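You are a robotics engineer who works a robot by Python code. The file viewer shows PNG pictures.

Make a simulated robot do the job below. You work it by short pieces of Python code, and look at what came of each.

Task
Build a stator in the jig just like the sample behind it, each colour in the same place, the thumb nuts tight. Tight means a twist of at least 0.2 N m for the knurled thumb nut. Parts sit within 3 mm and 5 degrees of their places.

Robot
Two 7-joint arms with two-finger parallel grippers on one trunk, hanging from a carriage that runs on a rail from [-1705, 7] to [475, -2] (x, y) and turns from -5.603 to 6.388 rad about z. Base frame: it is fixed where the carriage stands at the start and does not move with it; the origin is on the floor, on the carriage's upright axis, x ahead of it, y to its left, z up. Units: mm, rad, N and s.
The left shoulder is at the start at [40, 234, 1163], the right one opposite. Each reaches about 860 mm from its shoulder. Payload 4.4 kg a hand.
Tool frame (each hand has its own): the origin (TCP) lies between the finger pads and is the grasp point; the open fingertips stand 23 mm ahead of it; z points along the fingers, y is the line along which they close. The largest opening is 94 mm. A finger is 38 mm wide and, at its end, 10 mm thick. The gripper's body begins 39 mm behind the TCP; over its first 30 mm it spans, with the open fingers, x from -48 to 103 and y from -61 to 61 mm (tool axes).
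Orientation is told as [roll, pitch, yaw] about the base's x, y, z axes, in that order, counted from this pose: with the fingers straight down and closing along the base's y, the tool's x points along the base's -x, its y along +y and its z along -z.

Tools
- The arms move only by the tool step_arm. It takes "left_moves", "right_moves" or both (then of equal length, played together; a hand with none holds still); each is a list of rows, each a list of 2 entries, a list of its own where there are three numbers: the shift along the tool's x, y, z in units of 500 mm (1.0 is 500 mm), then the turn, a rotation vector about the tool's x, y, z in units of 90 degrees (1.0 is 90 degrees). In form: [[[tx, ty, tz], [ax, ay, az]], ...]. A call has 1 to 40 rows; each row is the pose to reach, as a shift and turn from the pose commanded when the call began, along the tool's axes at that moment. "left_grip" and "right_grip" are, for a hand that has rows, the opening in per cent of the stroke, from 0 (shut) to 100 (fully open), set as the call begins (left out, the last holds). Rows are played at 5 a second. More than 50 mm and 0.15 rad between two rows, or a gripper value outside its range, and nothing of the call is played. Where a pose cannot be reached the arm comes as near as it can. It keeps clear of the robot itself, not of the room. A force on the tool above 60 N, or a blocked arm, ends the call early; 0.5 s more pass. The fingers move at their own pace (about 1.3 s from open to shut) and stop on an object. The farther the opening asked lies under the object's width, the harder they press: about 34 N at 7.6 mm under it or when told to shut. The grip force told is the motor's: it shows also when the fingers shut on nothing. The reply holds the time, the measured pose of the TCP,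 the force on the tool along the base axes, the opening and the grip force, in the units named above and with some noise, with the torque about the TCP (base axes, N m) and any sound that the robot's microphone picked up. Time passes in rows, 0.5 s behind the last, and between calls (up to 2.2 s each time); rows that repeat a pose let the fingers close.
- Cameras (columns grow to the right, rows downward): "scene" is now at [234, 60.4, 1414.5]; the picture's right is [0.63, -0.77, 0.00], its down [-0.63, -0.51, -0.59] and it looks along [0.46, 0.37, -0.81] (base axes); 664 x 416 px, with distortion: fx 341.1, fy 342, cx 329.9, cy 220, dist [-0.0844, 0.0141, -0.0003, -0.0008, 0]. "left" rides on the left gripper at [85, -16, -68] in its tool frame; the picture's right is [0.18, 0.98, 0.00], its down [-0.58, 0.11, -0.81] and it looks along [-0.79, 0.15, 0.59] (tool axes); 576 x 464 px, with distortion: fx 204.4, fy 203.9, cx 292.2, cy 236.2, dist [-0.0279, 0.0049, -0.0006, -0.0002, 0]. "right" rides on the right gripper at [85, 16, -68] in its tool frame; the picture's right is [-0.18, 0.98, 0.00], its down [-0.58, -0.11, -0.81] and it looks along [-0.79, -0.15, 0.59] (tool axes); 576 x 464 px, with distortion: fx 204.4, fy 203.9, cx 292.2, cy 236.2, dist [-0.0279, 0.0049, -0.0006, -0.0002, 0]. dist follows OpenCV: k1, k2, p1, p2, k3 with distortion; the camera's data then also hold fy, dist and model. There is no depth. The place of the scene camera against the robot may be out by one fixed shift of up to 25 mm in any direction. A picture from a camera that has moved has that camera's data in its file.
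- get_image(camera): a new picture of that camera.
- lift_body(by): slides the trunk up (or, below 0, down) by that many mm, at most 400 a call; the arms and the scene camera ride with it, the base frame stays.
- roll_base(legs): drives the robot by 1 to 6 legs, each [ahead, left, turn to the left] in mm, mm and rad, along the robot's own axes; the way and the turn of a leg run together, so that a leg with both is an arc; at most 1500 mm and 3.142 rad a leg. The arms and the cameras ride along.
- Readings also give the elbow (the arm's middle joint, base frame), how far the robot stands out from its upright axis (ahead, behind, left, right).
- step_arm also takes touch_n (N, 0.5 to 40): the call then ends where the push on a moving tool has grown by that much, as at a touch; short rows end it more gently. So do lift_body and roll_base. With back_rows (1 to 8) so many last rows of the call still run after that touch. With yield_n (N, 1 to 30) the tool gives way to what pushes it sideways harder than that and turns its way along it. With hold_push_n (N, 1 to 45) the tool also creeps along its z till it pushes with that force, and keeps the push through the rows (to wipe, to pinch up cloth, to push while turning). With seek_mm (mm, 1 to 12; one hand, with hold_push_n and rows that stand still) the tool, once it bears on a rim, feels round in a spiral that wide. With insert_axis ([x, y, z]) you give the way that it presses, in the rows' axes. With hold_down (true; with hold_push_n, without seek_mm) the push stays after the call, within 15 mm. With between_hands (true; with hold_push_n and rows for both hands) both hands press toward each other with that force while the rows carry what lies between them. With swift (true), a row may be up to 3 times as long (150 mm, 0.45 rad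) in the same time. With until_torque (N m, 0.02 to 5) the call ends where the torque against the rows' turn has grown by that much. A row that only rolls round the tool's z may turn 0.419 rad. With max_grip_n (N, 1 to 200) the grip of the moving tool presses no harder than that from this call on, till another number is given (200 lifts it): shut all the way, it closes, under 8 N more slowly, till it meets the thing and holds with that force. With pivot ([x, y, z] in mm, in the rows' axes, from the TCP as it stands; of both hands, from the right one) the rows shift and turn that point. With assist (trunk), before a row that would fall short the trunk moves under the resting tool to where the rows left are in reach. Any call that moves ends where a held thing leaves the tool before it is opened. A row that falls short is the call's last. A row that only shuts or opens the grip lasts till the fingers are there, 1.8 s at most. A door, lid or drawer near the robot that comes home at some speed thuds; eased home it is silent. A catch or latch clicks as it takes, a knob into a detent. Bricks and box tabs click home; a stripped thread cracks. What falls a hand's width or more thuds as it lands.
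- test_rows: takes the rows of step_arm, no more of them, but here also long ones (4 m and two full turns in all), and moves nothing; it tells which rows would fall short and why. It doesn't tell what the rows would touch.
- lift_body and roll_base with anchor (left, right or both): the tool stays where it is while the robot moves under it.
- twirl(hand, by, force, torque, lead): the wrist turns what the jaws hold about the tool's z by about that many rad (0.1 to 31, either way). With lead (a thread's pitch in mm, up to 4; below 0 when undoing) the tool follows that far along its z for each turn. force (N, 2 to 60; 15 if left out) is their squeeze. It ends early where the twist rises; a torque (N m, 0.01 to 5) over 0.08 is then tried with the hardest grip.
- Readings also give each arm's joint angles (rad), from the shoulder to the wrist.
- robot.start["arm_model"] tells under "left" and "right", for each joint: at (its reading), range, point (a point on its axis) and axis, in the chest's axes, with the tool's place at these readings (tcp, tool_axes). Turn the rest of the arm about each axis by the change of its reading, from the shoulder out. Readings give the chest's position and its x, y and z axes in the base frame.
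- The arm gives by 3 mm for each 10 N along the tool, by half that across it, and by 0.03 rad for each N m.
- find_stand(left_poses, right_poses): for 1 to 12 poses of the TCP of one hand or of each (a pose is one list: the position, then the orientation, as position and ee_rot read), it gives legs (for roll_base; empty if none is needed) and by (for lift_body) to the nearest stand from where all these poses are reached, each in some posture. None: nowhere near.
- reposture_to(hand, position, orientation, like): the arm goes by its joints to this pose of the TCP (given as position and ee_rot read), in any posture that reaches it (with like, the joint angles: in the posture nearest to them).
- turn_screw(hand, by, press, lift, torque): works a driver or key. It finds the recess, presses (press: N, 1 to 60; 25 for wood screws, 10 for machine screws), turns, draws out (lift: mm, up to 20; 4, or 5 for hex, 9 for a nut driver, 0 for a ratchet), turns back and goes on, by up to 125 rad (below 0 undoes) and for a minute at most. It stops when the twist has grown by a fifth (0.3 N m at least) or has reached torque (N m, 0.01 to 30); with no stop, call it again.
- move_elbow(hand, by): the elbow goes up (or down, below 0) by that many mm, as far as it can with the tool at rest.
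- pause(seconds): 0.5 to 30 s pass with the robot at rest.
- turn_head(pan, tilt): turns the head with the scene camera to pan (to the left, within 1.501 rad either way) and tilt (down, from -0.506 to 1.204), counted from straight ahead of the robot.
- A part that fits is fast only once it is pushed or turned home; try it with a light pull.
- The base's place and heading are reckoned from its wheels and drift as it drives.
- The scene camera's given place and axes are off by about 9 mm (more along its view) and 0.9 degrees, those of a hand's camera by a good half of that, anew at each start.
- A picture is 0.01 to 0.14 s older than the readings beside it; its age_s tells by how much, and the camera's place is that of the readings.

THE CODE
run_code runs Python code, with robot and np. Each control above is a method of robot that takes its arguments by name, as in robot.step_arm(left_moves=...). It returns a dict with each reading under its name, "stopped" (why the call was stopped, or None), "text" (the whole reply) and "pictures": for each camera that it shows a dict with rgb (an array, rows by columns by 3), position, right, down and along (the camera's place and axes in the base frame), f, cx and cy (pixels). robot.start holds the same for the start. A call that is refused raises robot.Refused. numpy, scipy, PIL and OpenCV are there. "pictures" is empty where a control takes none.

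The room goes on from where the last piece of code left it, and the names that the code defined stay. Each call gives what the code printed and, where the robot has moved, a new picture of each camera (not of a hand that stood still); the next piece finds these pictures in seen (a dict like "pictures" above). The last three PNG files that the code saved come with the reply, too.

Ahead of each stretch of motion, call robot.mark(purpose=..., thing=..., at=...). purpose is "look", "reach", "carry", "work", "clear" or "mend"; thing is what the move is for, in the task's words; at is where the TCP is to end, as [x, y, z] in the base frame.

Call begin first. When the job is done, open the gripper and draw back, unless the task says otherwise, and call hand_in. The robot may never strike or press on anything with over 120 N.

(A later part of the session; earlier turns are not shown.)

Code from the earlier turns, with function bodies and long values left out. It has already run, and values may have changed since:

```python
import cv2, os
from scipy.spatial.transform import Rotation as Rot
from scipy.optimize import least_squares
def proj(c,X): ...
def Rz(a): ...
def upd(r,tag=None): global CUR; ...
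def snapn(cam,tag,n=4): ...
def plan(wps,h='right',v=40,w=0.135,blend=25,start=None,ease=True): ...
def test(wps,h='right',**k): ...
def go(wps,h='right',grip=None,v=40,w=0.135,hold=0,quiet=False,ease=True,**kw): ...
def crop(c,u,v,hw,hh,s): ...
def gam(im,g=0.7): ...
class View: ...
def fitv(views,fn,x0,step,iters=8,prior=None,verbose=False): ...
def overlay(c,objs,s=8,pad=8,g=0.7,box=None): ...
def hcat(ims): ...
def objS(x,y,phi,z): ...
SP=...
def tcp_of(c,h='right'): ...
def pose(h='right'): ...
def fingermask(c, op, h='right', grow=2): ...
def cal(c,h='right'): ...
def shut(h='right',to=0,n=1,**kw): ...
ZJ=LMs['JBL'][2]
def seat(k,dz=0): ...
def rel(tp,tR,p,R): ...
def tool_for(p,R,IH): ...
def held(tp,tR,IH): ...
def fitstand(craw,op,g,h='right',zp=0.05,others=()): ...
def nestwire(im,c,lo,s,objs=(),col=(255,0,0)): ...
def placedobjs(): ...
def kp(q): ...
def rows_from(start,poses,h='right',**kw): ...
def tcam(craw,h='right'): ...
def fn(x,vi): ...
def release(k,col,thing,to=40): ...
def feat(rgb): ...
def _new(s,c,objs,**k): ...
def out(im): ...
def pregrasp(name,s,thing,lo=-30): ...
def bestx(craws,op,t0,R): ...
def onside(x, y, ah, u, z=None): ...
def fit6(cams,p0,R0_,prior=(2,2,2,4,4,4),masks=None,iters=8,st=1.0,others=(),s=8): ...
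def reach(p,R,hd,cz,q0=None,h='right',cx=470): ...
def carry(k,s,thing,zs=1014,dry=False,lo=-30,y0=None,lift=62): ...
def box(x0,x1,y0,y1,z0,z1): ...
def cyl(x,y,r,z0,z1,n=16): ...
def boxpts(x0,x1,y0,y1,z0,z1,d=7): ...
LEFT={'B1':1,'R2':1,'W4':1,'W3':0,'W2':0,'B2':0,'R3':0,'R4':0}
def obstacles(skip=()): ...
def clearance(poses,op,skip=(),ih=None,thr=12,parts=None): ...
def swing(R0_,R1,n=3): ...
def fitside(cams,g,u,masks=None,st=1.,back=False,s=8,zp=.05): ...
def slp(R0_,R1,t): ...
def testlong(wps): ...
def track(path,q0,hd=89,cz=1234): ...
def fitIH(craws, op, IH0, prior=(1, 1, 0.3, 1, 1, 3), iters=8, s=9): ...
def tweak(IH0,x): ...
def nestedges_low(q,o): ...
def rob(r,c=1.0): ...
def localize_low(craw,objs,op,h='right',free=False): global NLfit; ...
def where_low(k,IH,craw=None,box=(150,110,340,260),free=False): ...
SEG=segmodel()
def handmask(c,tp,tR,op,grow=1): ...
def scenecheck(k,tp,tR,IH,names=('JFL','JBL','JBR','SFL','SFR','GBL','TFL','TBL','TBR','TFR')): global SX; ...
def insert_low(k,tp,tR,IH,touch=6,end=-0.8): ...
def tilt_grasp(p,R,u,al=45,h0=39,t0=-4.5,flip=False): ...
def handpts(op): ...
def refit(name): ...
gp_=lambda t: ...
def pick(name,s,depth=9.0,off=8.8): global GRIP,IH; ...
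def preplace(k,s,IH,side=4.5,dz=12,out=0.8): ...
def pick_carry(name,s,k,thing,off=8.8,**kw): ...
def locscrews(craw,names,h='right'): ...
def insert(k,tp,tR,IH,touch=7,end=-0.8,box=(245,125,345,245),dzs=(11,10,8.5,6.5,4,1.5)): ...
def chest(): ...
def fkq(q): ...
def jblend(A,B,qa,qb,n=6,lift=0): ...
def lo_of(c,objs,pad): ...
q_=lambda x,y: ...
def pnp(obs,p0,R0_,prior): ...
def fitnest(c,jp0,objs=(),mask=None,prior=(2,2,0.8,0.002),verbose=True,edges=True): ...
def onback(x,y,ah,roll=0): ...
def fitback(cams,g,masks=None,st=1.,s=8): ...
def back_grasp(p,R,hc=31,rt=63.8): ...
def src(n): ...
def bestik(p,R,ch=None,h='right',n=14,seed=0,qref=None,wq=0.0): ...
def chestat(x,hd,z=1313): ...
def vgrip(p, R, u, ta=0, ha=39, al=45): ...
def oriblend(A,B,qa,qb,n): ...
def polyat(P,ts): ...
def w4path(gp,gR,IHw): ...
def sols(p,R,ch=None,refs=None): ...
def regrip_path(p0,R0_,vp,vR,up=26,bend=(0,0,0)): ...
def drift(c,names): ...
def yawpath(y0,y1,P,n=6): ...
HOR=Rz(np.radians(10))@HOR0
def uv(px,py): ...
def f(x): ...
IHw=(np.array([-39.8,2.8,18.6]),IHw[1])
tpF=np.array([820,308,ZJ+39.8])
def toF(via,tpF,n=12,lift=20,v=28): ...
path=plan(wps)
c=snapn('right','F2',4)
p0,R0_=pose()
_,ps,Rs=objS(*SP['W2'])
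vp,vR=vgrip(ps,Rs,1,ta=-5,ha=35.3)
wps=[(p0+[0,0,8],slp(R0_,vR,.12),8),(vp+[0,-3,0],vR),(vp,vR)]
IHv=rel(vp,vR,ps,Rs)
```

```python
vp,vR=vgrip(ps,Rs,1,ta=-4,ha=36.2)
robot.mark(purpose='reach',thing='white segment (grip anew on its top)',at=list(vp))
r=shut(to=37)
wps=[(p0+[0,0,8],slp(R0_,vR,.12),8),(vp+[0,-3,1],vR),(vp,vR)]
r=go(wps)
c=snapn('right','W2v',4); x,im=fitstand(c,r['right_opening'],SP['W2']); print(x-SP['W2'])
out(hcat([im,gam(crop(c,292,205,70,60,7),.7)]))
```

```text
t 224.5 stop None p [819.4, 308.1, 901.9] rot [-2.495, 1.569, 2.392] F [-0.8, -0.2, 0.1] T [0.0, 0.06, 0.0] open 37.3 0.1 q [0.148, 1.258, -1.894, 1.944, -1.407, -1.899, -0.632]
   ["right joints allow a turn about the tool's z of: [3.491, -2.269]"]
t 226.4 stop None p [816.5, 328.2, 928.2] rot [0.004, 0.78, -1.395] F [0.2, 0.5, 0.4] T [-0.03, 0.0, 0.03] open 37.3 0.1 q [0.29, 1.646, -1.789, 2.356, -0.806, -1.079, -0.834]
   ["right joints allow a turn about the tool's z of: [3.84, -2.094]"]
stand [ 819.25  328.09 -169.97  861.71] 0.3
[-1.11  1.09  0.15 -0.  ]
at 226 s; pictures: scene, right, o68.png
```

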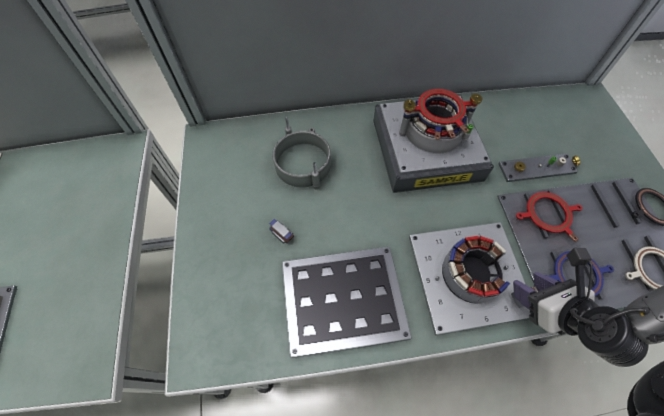

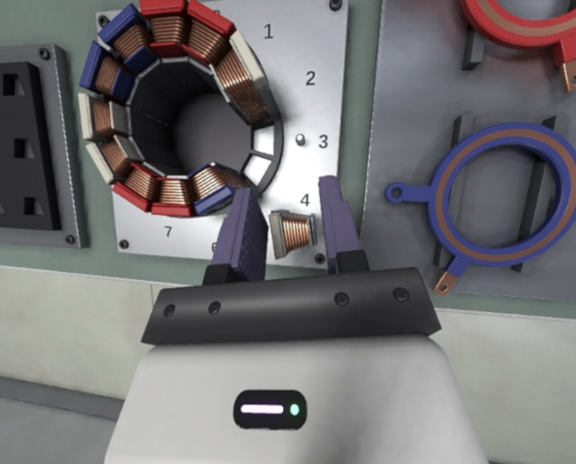

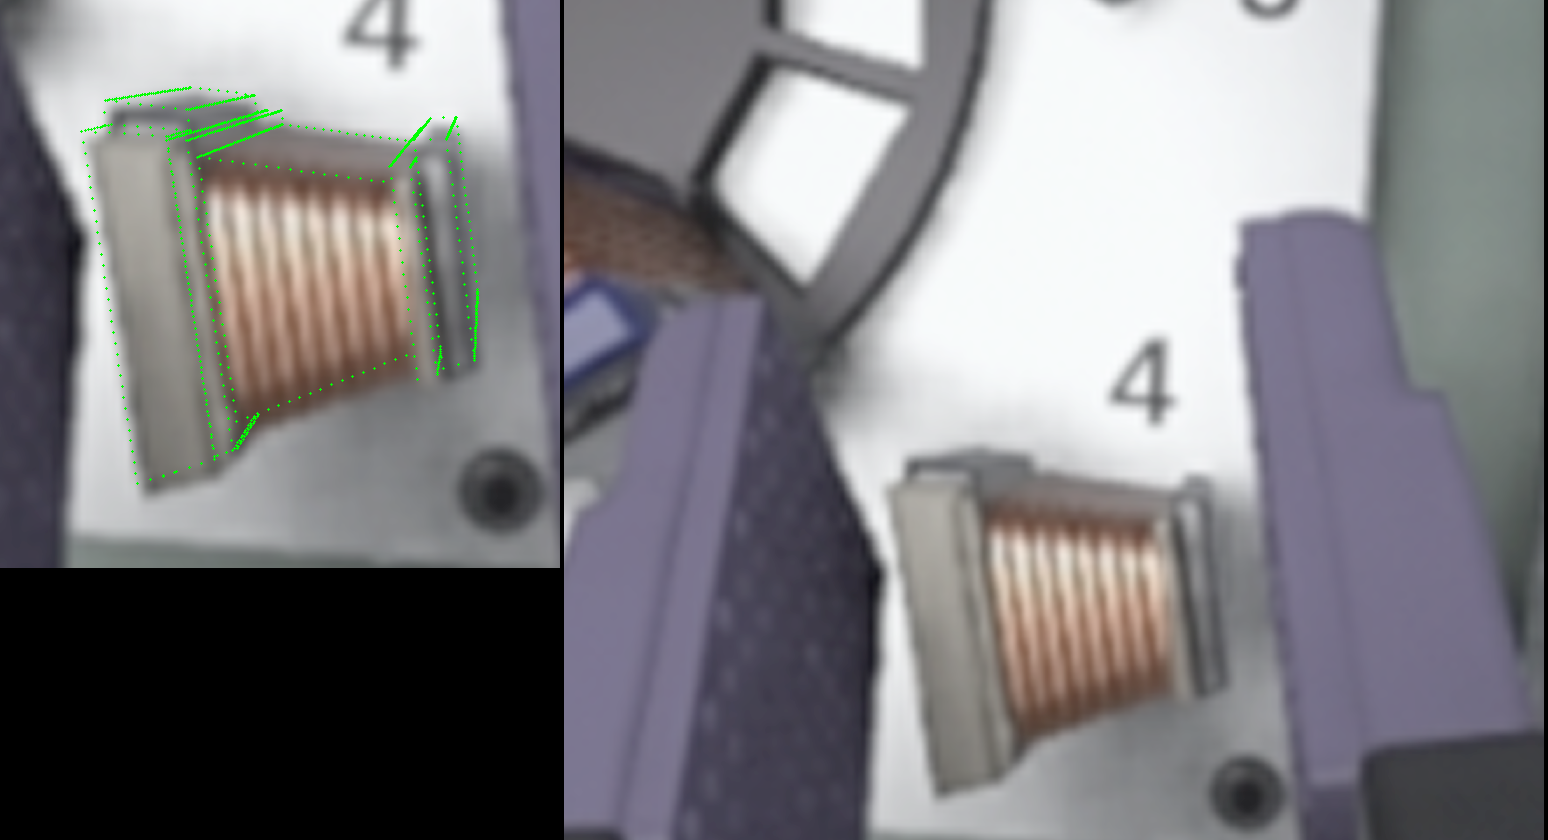

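```python
l=locscrews(c,['JFL','JFR','JBL']); tp,tR=tcp_of(l); print(tp,CUR['right_position'])
def toppts(cam,box,s,pts):
    return {k:np.array([box[0]+(v[0]+.5)/s-.5,box[1]+(v[1]+.5)/s-.5]) for k,v in pts.items()}
def fittop(l,g,op,z=None):
    cc=cal(l); fn=lambda x,vi:[objS(*x)]
    v=View(cc,fn(g,0),pad=3,ss=3,bg=8,mask=fingermask(cc,op,grow=1)); x,sd=fitv([v],fn,g,[.3,.3,1.0,.3],iters=10,prior=[2,2,5,.05]); print('top',x,v.cost); return x,overlay(cc,fn(x,0),14,5)
x,im=fittop(l,np.array(SP['W2']),37.3); out(im)
_,ps,Rs=objS(*x); ap=Rs.T@(tp+tR@[-19,0,23]-ps); print('apex',ap)
```

```text
screws shift [-0.11  0.31 -0.26] [ 0.28  0.16 -0.05 -0.07 -0.19 -0.04]
[817.39 328.09 928.26] [816.5, 328.2, 928.2]
top [ 819.33  327.75 -170.08  861.71] 0.3078382827582247
apex [ 1.77 -3.4  36.85]
at 226 s; pictures: o69.png
```

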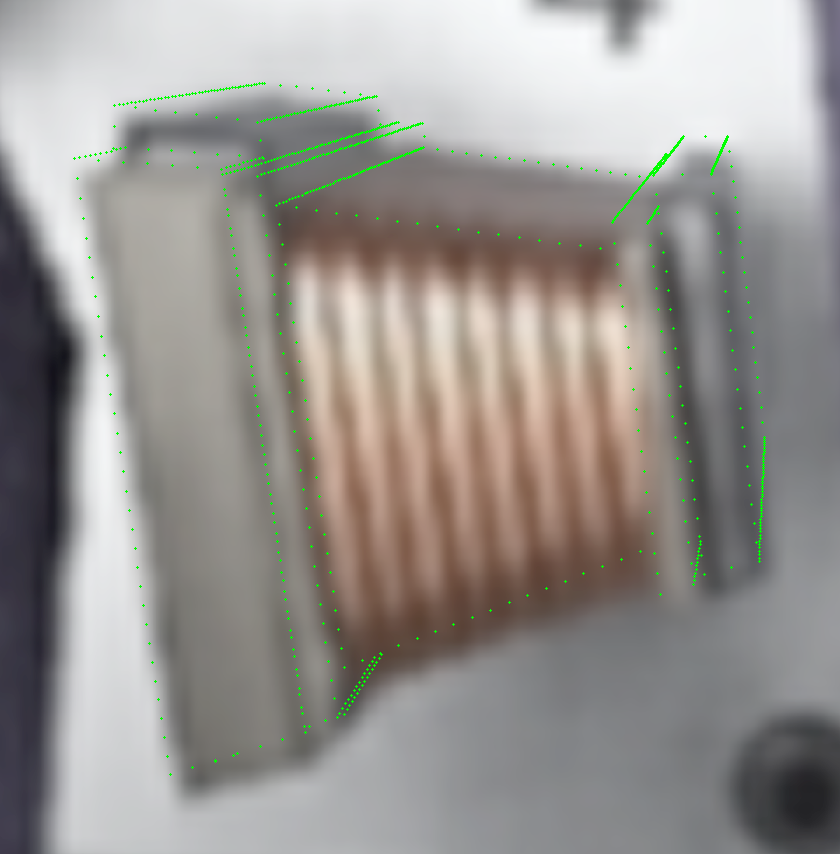

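```python
from scipy.ndimage import map_coordinates, gaussian_filter
def edgefind(cam,X,Tn,rng=3.0,pol=None,mask=None):
    # X: 3D points, Tn: 3D tangents. returns observed image points, normals, strengths
    I=cam['rgb'].astype(float); u=proj(cam,X); d=proj(cam,X+Tn*.2)-u; d/=np.linalg.norm(d,axis=1)[:,None]+1e-12; n=np.c_[-d[:,1],d[:,0]]
    s=np.arange(-rng-1,rng+1.01,.1); prof=0
    for a in(-.7,0,.7):
        P=u[:,None]+d[:,None]*a+n[:,None]*s[None,:,None]
        prof=prof+np.stack([map_coordinates(np.sqrt(I[...,k]+4),[P[...,1],P[...,0]],order=3,mode='nearest',prefilter=True) for k in range(3)],-1)/3
    g=np.linalg.norm(prof[:,10:]-prof[:,:-10],axis=2); sm=s[5:-5]
    if pol is not None: g=np.maximum((prof[:,10:]-prof[:,:-10]).mean(2)*np.asarray(pol)[...,None],0)
    w=g*np.exp(-.5*(sm/(rng*.9))**2); k=w.argmax(1); ok=(k>0)&(k<len(sm)-1)
    off=np.zeros(len(X)); st=g[np.arange(len(X)),k]
    for i in range(len(X)):
        j=k[i]
        while 0<j<len(sm)-1 and max(g[i,j-1],g[i,j+1])>g[i,j]: j+=1 if g[i,j+1]>g[i,j-1] else -1
        ok[i]&=0<j<len(sm)-1; off[i]=sm[j]
    H,W=I.shape[:2]; ok&=(u[:,0]>4)&(u[:,0]<W-5)&(u[:,1]>4)&(u[:,1]<H-5)
    if mask is not None:
        ui=np.clip(np.round(u).astype(int),0,[W-1,H-1]); ok&=~mask[ui[:,1],ui[:,0]]
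    return u+n*off[:,None],n,st*ok
def edgefit(items,x0,prior,rngs=(3,2,1.5),smin=.25,verbose=True):
    # items: list of (cam, fn, mask); fn(x)->(points,tangents)
    x=np.array(x0,float); x0=x.copy()
    for rng in rngs:
        obs=[edgefind(cam,*fn(x),rng=rng,mask=m) for cam,fn,m in items]
        def f(x): return np.concatenate([((proj(cam,fn(x)[0])-o)*n).sum(1)*(st>smin)/.35 for (cam,fn,m),(o,n,st) in zip(items,obs)]+[(x-x0)/np.array(prior)])
        s=least_squares(f,x,loss='cauchy'); x=s.x
    r=s.fun[:-len(x)]; r=r[r!=0]*.35
    if verbose: print('edgefit',x,'n',len(r),'med|r|',round(float(np.median(np.abs(r))),2))
    return x,obs
def lines(L,step=1.5,trim=.8):
    X=[];T=[]
    for a,b in L:
        a,b=np.array(a,float),np.array(b,float); l=np.linalg.norm(b-a); t=(b-a)/l; n=max(int((l-2*trim)/step)+1,2)
        for s in np.linspace(trim,l-trim,n): X.append(a+t*s);T.append(t)
    return np.array(X),np.array(T)
def drawfit(cam,X,obs,box,s,g=.7):
    x0,y0,x1,y1=box; im=gam(cv2.resize(cam['rgb'][y0:y1,x0:x1],None,fx=s,fy=s,interpolation=cv2.INTER_CUBIC),g).copy()
    tf=lambda u:(int(round((u[0]-x0+.5)*s-.5)),int(round((u[1]-y0+.5)*s-.5)))
    for u in proj(cam,X): cv2.circle(im,tf(u),1 if s<9 else 2,(0,255,0),-1)
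    if obs is not None:
        for u,st in zip(obs[0],obs[2]):
            if st>.25: cv2.circle(im,tf(u),1,(255,0,0),-1)
    return im
TOPE=lines([((62.3,-13.9,57.3),(62.3,13.9,57.3)),((62.3,13.9,57.3),(56.5,12.7,57.3)),((62.3,-13.9,57.3),(56.5,-12.7,57.3))],step=1.0,trim=1.2); TOPE=(TOPE[0]-[47,0,0],TOPE[1])
cc=cal(l); fn=lambda x:(TOPE[0]@objS(x[0],x[1],x[2],ZJ)[2].T+objS(x[0],x[1],x[2],ZJ)[1],TOPE[1]@objS(x[0],x[1],x[2],ZJ)[2].T)
xe,obs=edgefit([(cc,fn,None)],x[:3],[2,2,2]); print(xe-x[:3])
out(hcat([drawfit(cc,fn(xe)[0],obs[0],(262,200,322,265),13),overlay(cc,[objS(*xe,ZJ)],14,5)]))
_,ps,Rs=objS(*xe,ZJ); print('apex',Rs.T@(tp+tR@[-19,0,23]-ps))
```

```text
edgefit [ 819.64  327.75 -170.08] n 33 med|r| 0.11
[ 0.31  0.   -0.  ]
apex [ 2.08 -3.45 36.84]
at 226 s; pictures: o70.png
```

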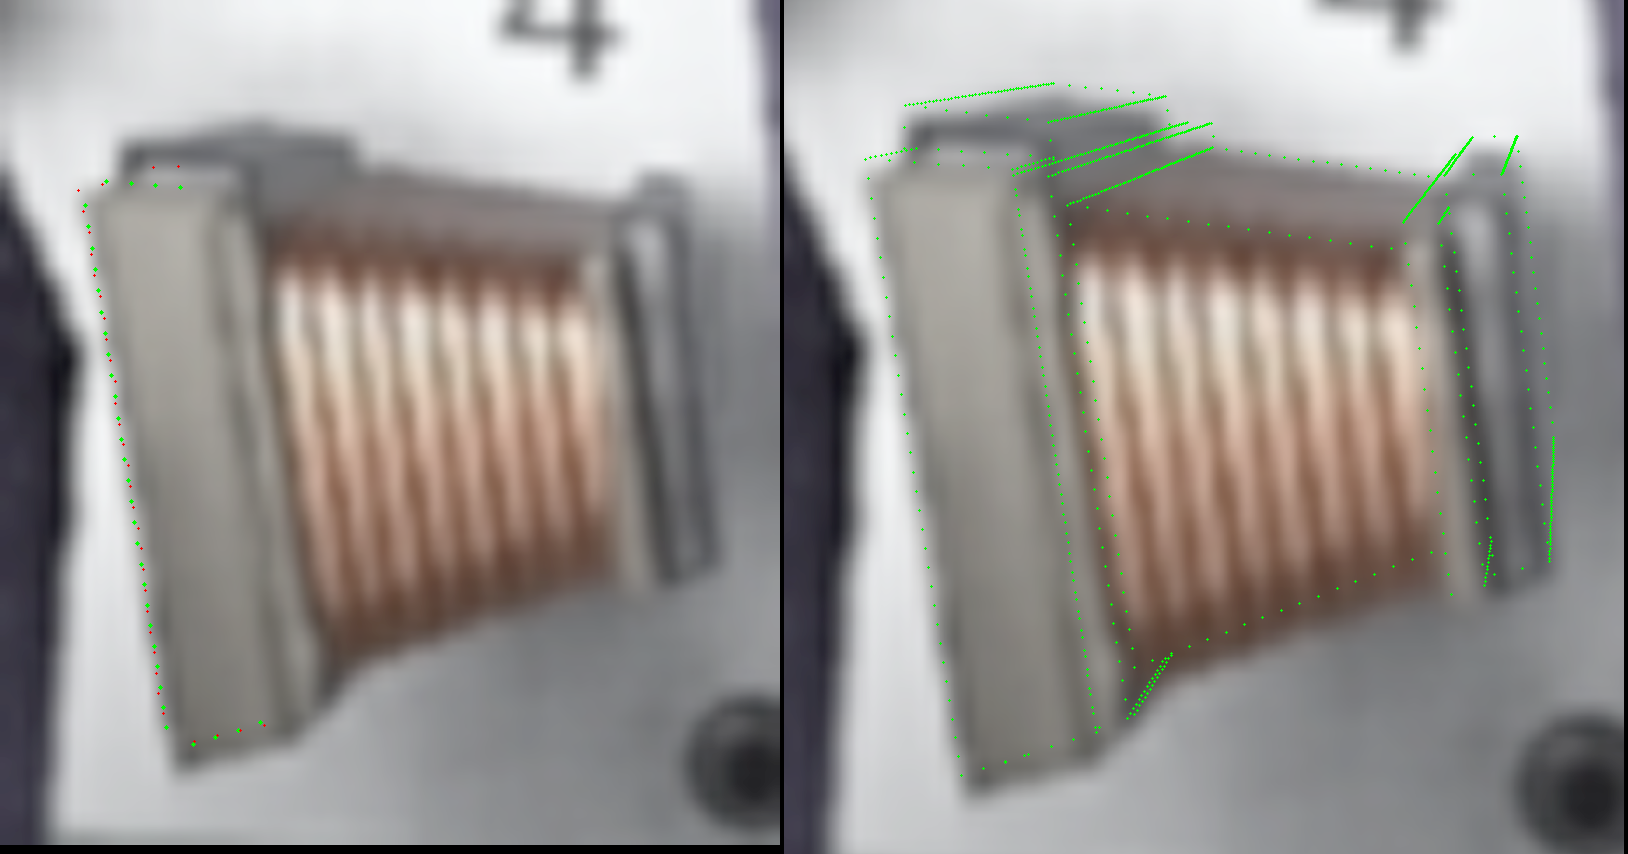

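```python
ps=ps+Rs@[0,0.75,0]; SP['W2']=[ps[0],ps[1],xe[2],ZJ]
r=rows_from((tp,tR),[(tp+Rs@[0.9,0,-0.6],tR)],right_grip=0); LEFT.pop('W2',None)
c=snapn('right','W2vg',5); l=locscrews(c,['JFL','JFR','JBL']); tp,tR=tcp_of(l)
IHv=rel(tp,tR,ps,Rs); print(IHv); print('apex',Rs.T@(tp+tR@[-19,0,23]-ps))
out(overlay(tcam(c),[(SEG,*IHv)],14,box=(262,200,322,265)))
```

```text
t 227.0 stop None p [816.9, 328.6, 928.0] rot [0.004, 0.78, -1.395] F [0.2, -0.3, 0.3] T [0.0, 0.0, -0.02] open 29.7 29.5 q [0.288, 1.644, -1.789, 2.354, -0.806, -1.079, -0.834]
   ["right joints allow a turn about the tool's z of: [3.84, -2.094]"]
screws shift [ 1.64 -1.32  2.45] [ 0.39  1.84 -0.39 -1.54 -0.05 -0.2 ]
(array([-47.09,   3.81,  42.97]), array([[ 0.  , -0.71,  0.7 ],
       [-1.  , -0.  ,  0.  ],
       [-0.  , -0.7 , -0.71]]))
apex [ 3.86 -5.84 33.96]
at 227 s; pictures: scene, right, o71.png
```

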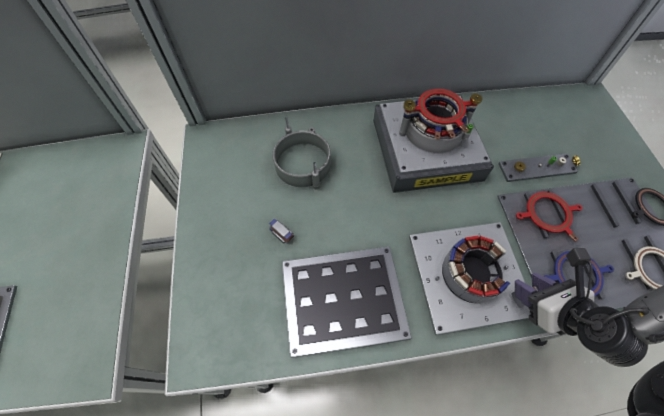

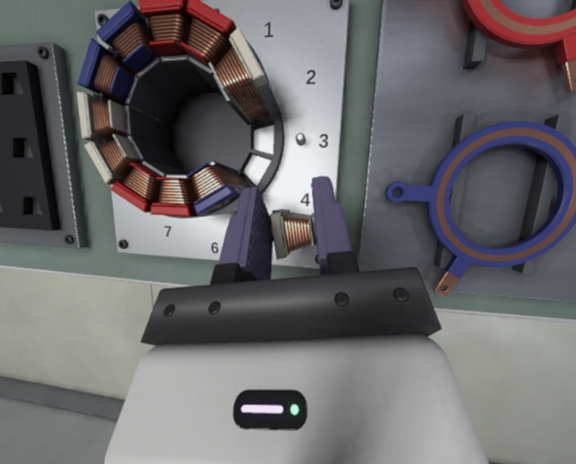

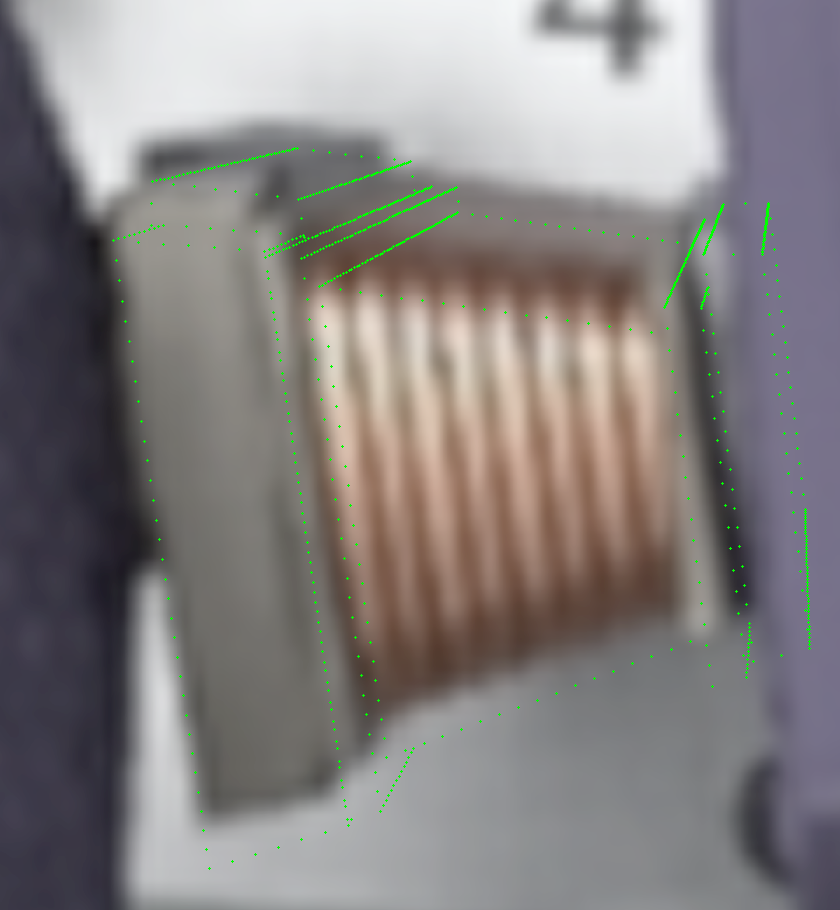

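```python
l=locscrews(c,['JFL','JBL','TFR']); tp,tR=tcp_of(l)
IHv=rel(tp,tR,ps,Rs); print('apex',Rs.T@(tp+tR@[-19,0,23]-ps))
# silhouette edges seen from the top camera (camera on the +t side)
SILE=lines([((62.3,13.9,56.5),(56.0,12.7,56.5)),((54,10.6,50),(41,6.9,50)),((54,-10.6,4),(41,-6.9,4)),((62.3,-15.9,46),(62.3,-15.9,10)),((62.3,4,57),(62.3,13.5,57))],step=1.2,trim=1.0); SILE=(SILE[0]-[47,0,0],SILE[1])
tc=tcam(c)
def fitV(c,IH0,prior=(.6,1.5)):
    tc=tcam(c); fn=lambda x:((SILE[0]+[x[0],x[1],0])@IH0[1].T+IH0[0],SILE[1]@IH0[1].T)
    x,obs=edgefit([(tc,fn,None)],[0,0],prior); IH1=(IH0[0]+IH0[1]@[x[0],x[1],0],IH0[1])
    return IH1,hcat([drawfit(tc,fn(x)[0],obs[0],(262,200,322,265),13),overlay(tc,[(SEG,*IH1)],13,box=(262,200,322,265))])
IH,im=fitV(c,IHv); out(im); print('apex',IH[1].T@(np.array([-19,0,23])-IH[0]))
```

```text
screws shift [-0.59  0.25  0.41] [ 0.17 -0.2  -0.03  0.   -0.08  0.23]
apex [ 1.93 -3.9  36.  ]
edgefit [0.66 0.32] n 51 med|r| 0.19
apex [ 1.27 -4.23 36.  ]
at 227 s; pictures: o72.png
```

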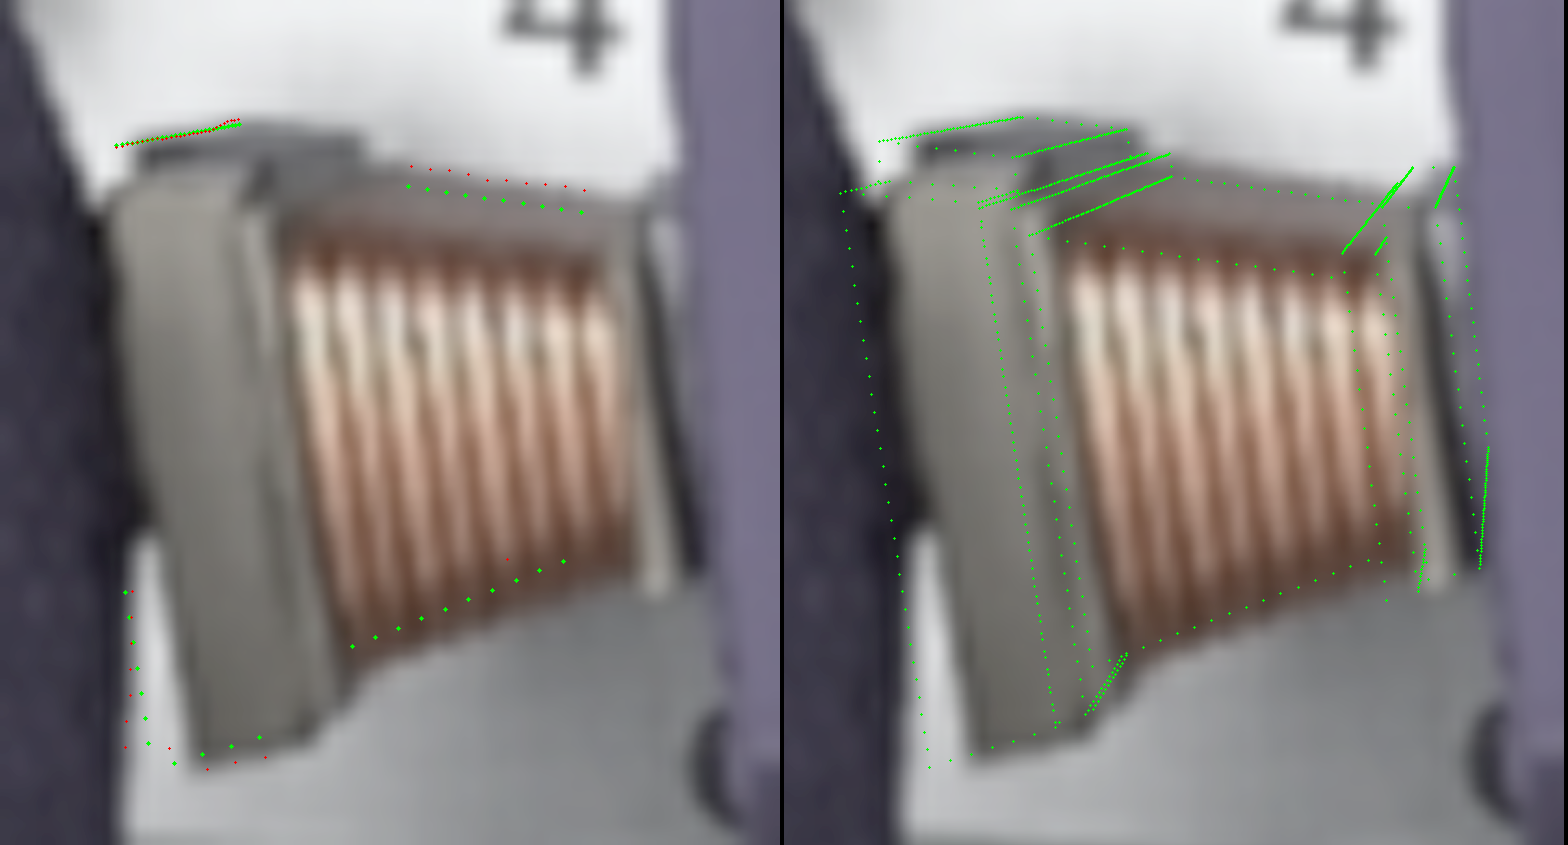

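```python
IH=(IH[0].copy(),IH[1]); IH[0][1]=3.0; print(IH)
def vcarry(k,IH,dyaw,via,side=-2.5,out_=5,dz=12,n=8,lift=19):
    p0,R0_=pose(); hp,hR=held(p0,R0_,IH); sp,sR=seat(k,dz); e=sp+sR@[out_,side,0]
    a0=np.degrees(np.arctan2(hR[1,0],hR[0,0])); a1=np.degrees(np.arctan2(sR[1,0],sR[0,0])); d=(a1-a0-dyaw+180)%360-180+dyaw
    P=polyat([hp+[0,0,lift-3]]+[np.r_[v,ZJ+lift] for v in via]+[np.r_[(sp+sR@[out_+9,side,0])[:2],ZJ+lift]],np.linspace(0,1,n+1))
    w=[(p0+[0,0,lift-5],R0_,6)]+[tool_for(P[i],Rz(np.radians(a0+d*i/n)),IH) for i in range(1,n+1)]
    return w+[(*tool_for(e,sR,IH),6)]
wps=vcarry(3,IH,-190,[[824,350],[816,378]])
path=plan(wps); clearance(path,29.6,ih=IH,thr=14); rr=test(wps)
print(track(path[::4],CUR['right_joint angles'],113.2,1313))
```

```text
(array([-47.38,   3.  ,  45.56]), array([[ 0.  , -0.71,  0.7 ],
       [-1.  , -0.  ,  0.  ],
       [-0.  , -0.7 , -0.71]]))
{('finger', 'p5'): (6.5, 0), ('held', 'jig'): (2.4, 0), ('held', 'p5'): (13.9, 9), ('held', 'p2'): (5.0, 30), ('finger', 'p2'): (5.5, 30), ('finger', 'p1'): (12.3, 29)}
31 rows: right hand would fall short: row 27, 28, 29, 30, 31 (row 27: joint 1, 5 at its end (1 is at the shoulder); short by 2.0 mm and 0.855 rad; another posture of the arm reaches the last pose; with assist the robot looks for a place from which the rows are in reach)
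[[   0.29    1.65   -1.79    2.36   -0.81   -1.08   -0.83    0.   1311.18]
 [   0.32    1.64   -1.76    2.43   -0.6    -1.24   -0.8     0.02 1306.32]
 [   0.41    1.53   -1.66    2.46   -0.14   -1.58   -0.62    0.03 1268.67]
 [   0.49    1.43   -1.52    2.4     0.35   -1.8    -0.35    0.03 1241.57]
 [   0.55    1.38   -1.39    2.26    0.82   -1.87   -0.04    0.02 1230.25]
 [   0.58    1.37   -1.29    2.08    1.22   -1.83    0.25    0.02 1230.51]
 [   0.58    1.39   -1.24    1.93    1.56   -1.71    0.51    0.01 1238.5 ]
 [   0.55    1.43   -1.22    1.84    1.81   -1.54    0.71    0.01 1248.57]]
at 227 s; pictures: scene
```

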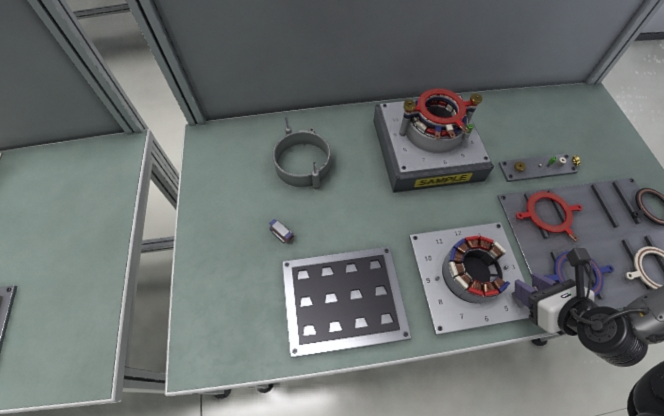

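```python
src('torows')
def torows(path,p0,R0_):
    rows=[]; prev=np.zeros(3)
    for p,R in path:
        v=Rot.from_matrix(R0_.T@R).as_rotvec(); n=np.linalg.norm(v)
        if n>1e-6:
            w=v*(1-2*np.pi/n)
            if np.linalg.norm(w-prev)<np.linalg.norm(v-prev): v=w
        prev=v; rows.append([(R0_.T@(np.array(p)-p0)/500).tolist(),(v/(np.pi/2)).tolist()])
    return rows
rr=test(wps)
```

```text
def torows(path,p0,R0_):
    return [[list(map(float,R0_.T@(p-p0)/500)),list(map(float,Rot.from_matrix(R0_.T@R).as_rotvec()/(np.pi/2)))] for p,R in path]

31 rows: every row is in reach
at 227 s; pictures: scene
```

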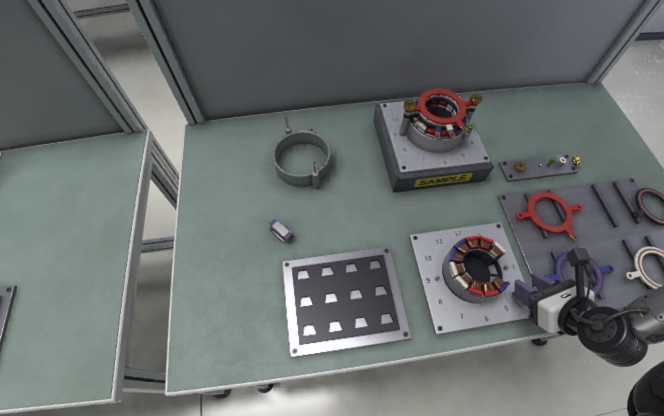

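```python
robot.mark(purpose='carry',thing='white segment to place 3',at=list(tool_for(*seat(3,4),IH)[0]))
r=go(wps)
c3=snapn('right','pre3',5)
out(cv2.resize(gam(c3['rgb'])[90:330,170:450],None,fx=5,fy=5,interpolation=cv2.INTER_CUBIC))
```

```text
t 233.5 stop None p [791.5, 393.0, 937.7] rot [0.001, 0.789, 1.573] F [0.1, -0.1, -2.2] T [-0.05, 0.0, -0.06] open 29.0 34.0 q [0.555, 1.407, -1.222, 1.838, 1.806, -1.545, 0.721]
   ["right joints allow a turn about the tool's z of: [2.269, -3.665]"]
at 234 s; pictures: scene, right, o73.png
```

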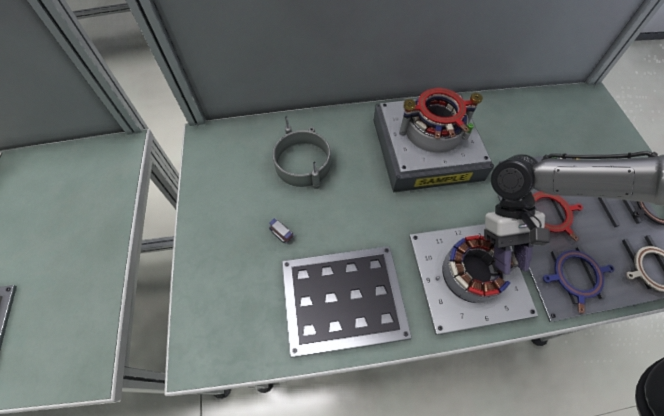

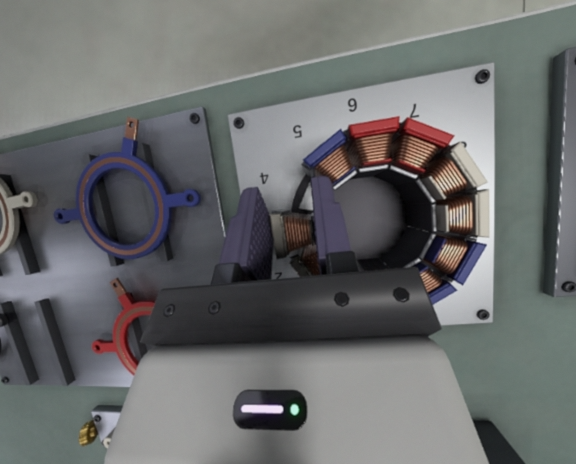

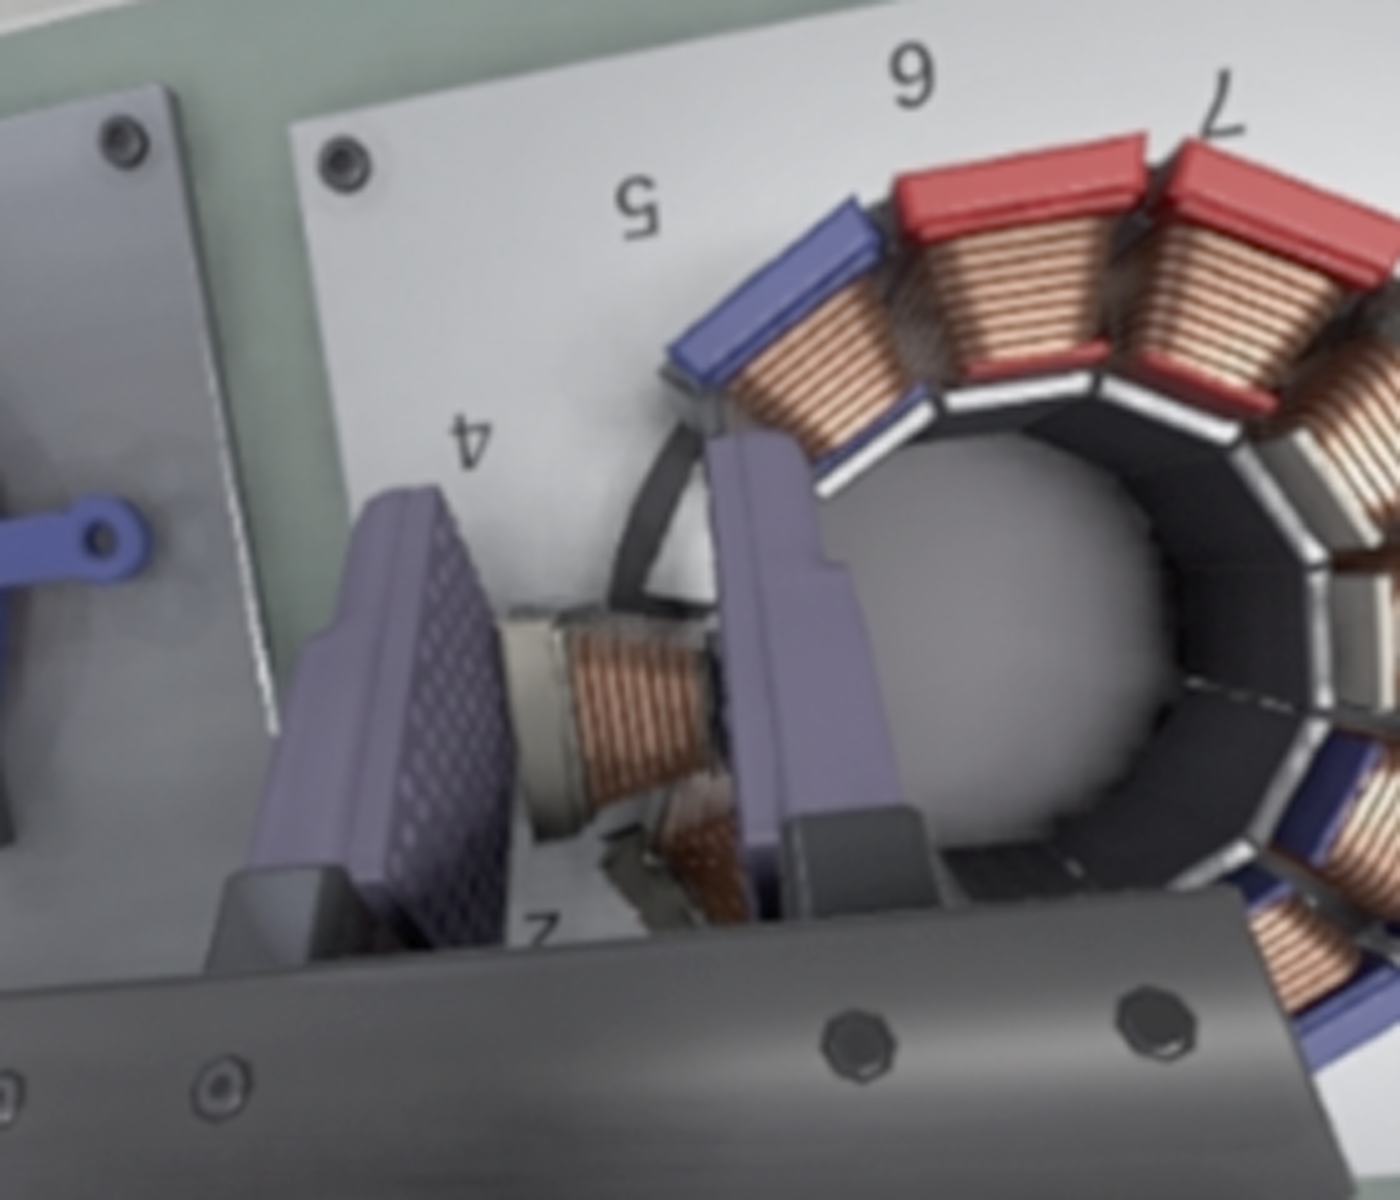

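```python
l=locscrews(c3,['JFL','JFR','JBL']); tp,tR=tcp_of(l); cc=cal(l)
sp,sR=seat(3); hp,hR=held(tp,tR,IH); print('seg err',sR.T@(hp-sp),np.degrees(Rot.from_matrix(sR.T@hR).as_rotvec()))
bx=(262,200,322,265)
def raw(c,box,s,g=.6): return gam(cv2.resize(c['rgb'][box[1]:box[3],box[0]:box[2]],None,fx=s,fy=s,interpolation=cv2.INTER_CUBIC),g)
out(hcat([overlay(tcam(gp_('W2vg')),[(SEG,*IH)],13,box=bx,g=.6),overlay(tcam(c3),[(SEG,*IH)],13,box=bx,g=.6)]))
out(nestwire(overlay(cc,placedobjs()+[(SEG,hp,hR)],7,box=(260,110,500,310)),cc,np.array([260,110]),7))
```

```text
screws shift [-0.72 -0.18 -0.69] [ 0.08  0.15 -0.02 -0.28 -0.14  0.14]
seg err [ 4.25 -2.57 10.13] [-0.3  -0.02  0.29]
at 234 s; pictures: o74.png, o75.png
```

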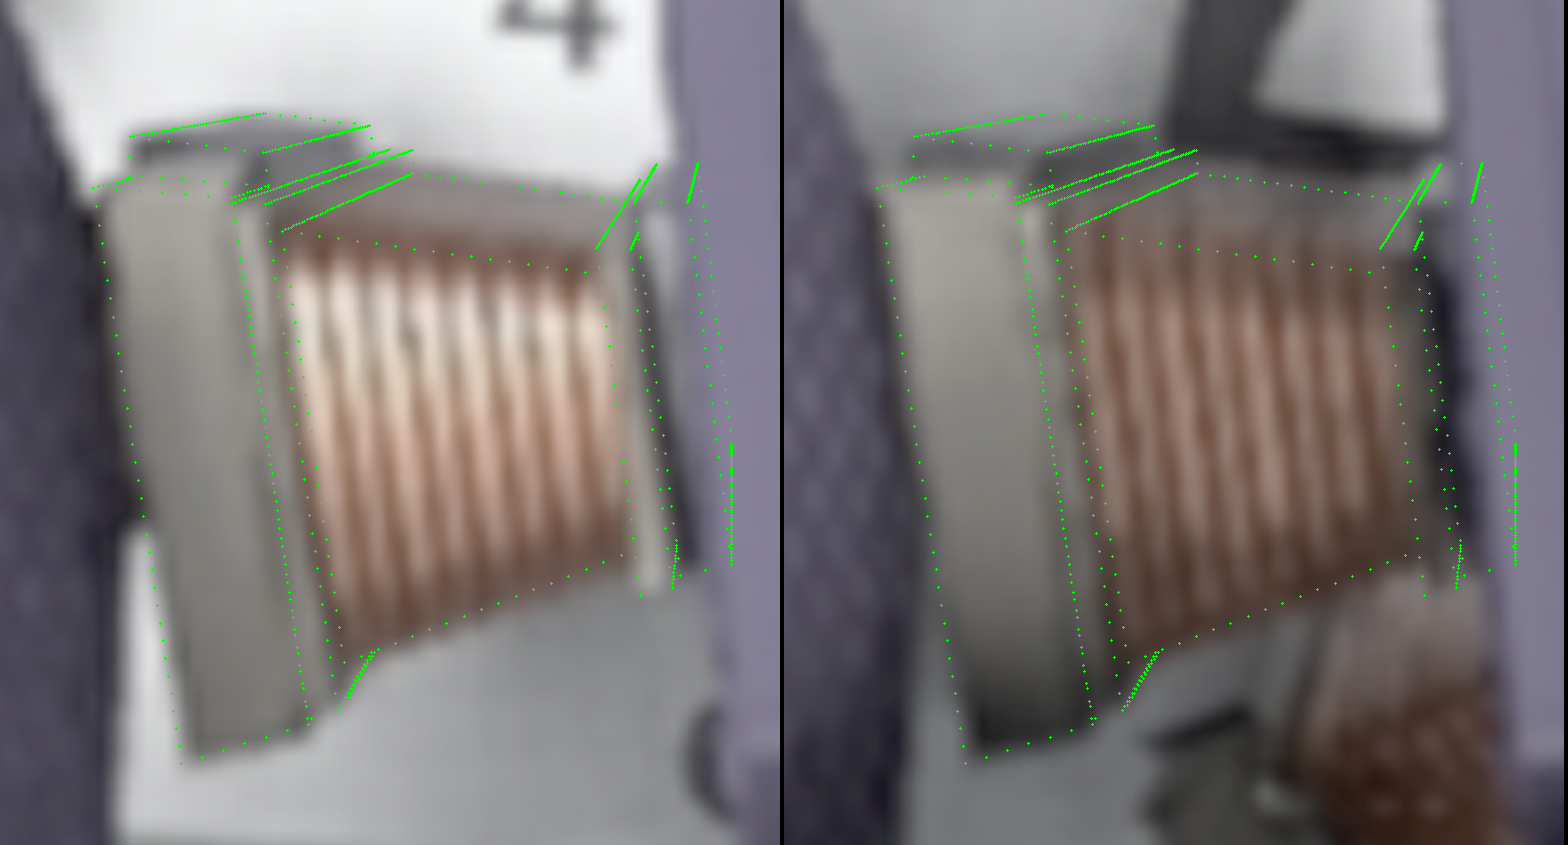

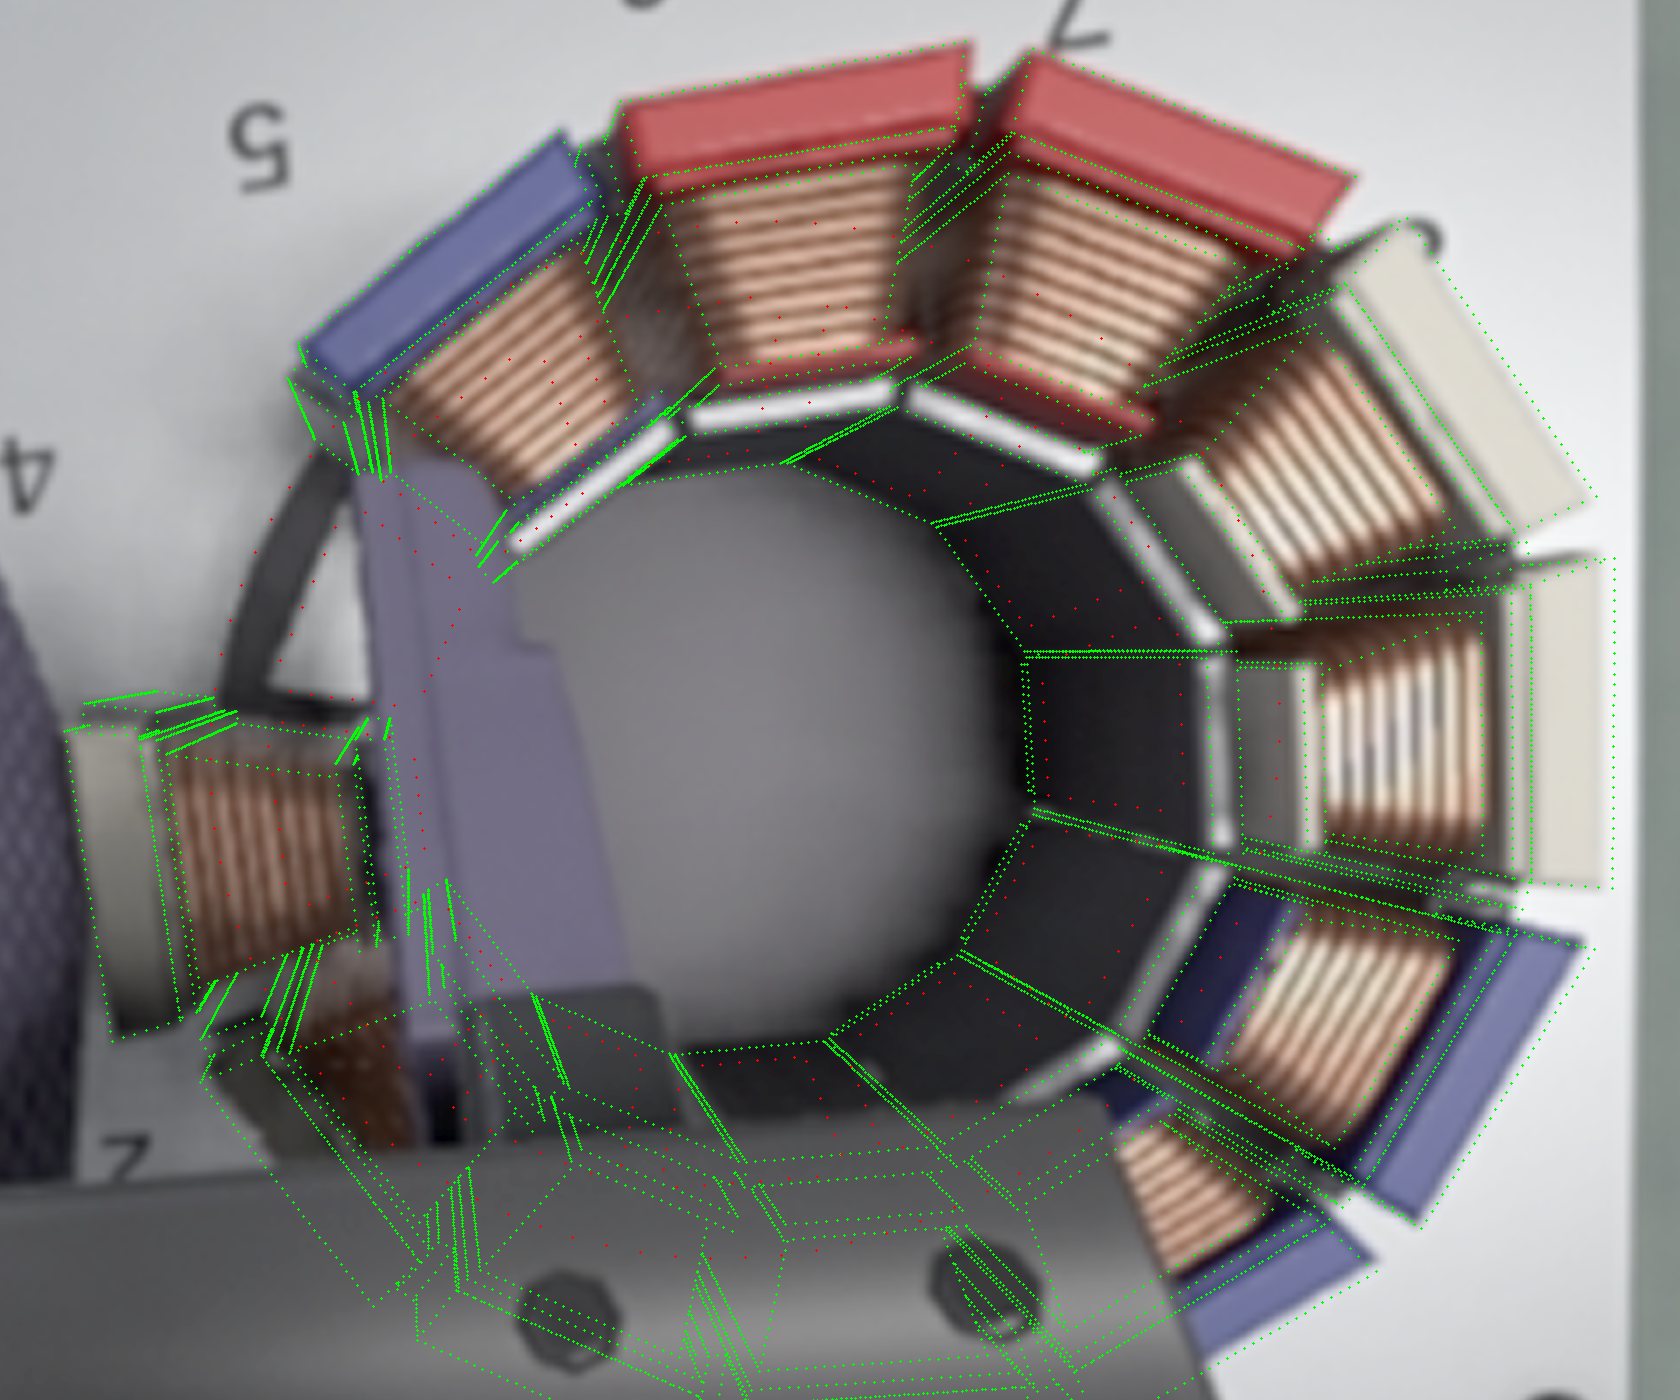

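```python
def sp_(k,r_,t_,dz):
    p,R=seat(k,dz); return tool_for(p+R@[r_,t_,0],R,IH)
r=rows_from((tp,tR),[sp_(3,*a) for a in((2.2,-1.3,10.6),(0.6,-0.3,10.6),(0.1,-0.1,10.2),(0,-0.1,8.8),(0,-0.1,7),(0,-0.1,5.3),(0,-0.1,4),(0,-0.1,4))],touch_n=3.5)
c3b=snapn('right','in3',5)
l=locscrews(c3b,['JFL','JFR','JBL']); tp,tR=tcp_of(l); cc=cal(l)
hp,hR=held(tp,tR,IH); print('seg err',sR.T@(hp-sp),np.degrees(Rot.from_matrix(sR.T@hR).as_rotvec()))
out(hcat([overlay(tcam(c3b),[(SEG,*IH)],11,box=(262,180,322,280),g=.6),nestwire(overlay(cc,placedobjs(),11,box=(262,180,322,280),g=.6),cc,np.array([262,180]),11)]))
```

```text
t 235.5 stop stopped in row 7 (right hand): the force on the tool changed by as much as was asked; the commanded pose now lies on the row's line, as far along as the tool got p [787.2, 396.4, 934.7] rot [0.001, 0.781, 1.567] F [-0.8, 0.8, 0.6] T [0.0, 0.07, 0.01] open 29.0 34.1 q [0.555, 1.395, -1.22, 1.831, 1.803, -1.536, 0.731]
   ["right joints allow a turn about the tool's z of: [2.269, -3.665]", "stopped in row 7 (right hand): the force on the tool changed by as much as was asked; the commanded pose now lies on the row's line, as far along as the tool got"]
screws shift [ 0.23 -0.48  0.45] [-0.06  0.2   0.12 -0.37 -0.03  0.17]
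seg err [0.03 0.5  6.49] [ 0.12  0.   -0.16]
at 235 s; pictures: scene, right, o76.png
```

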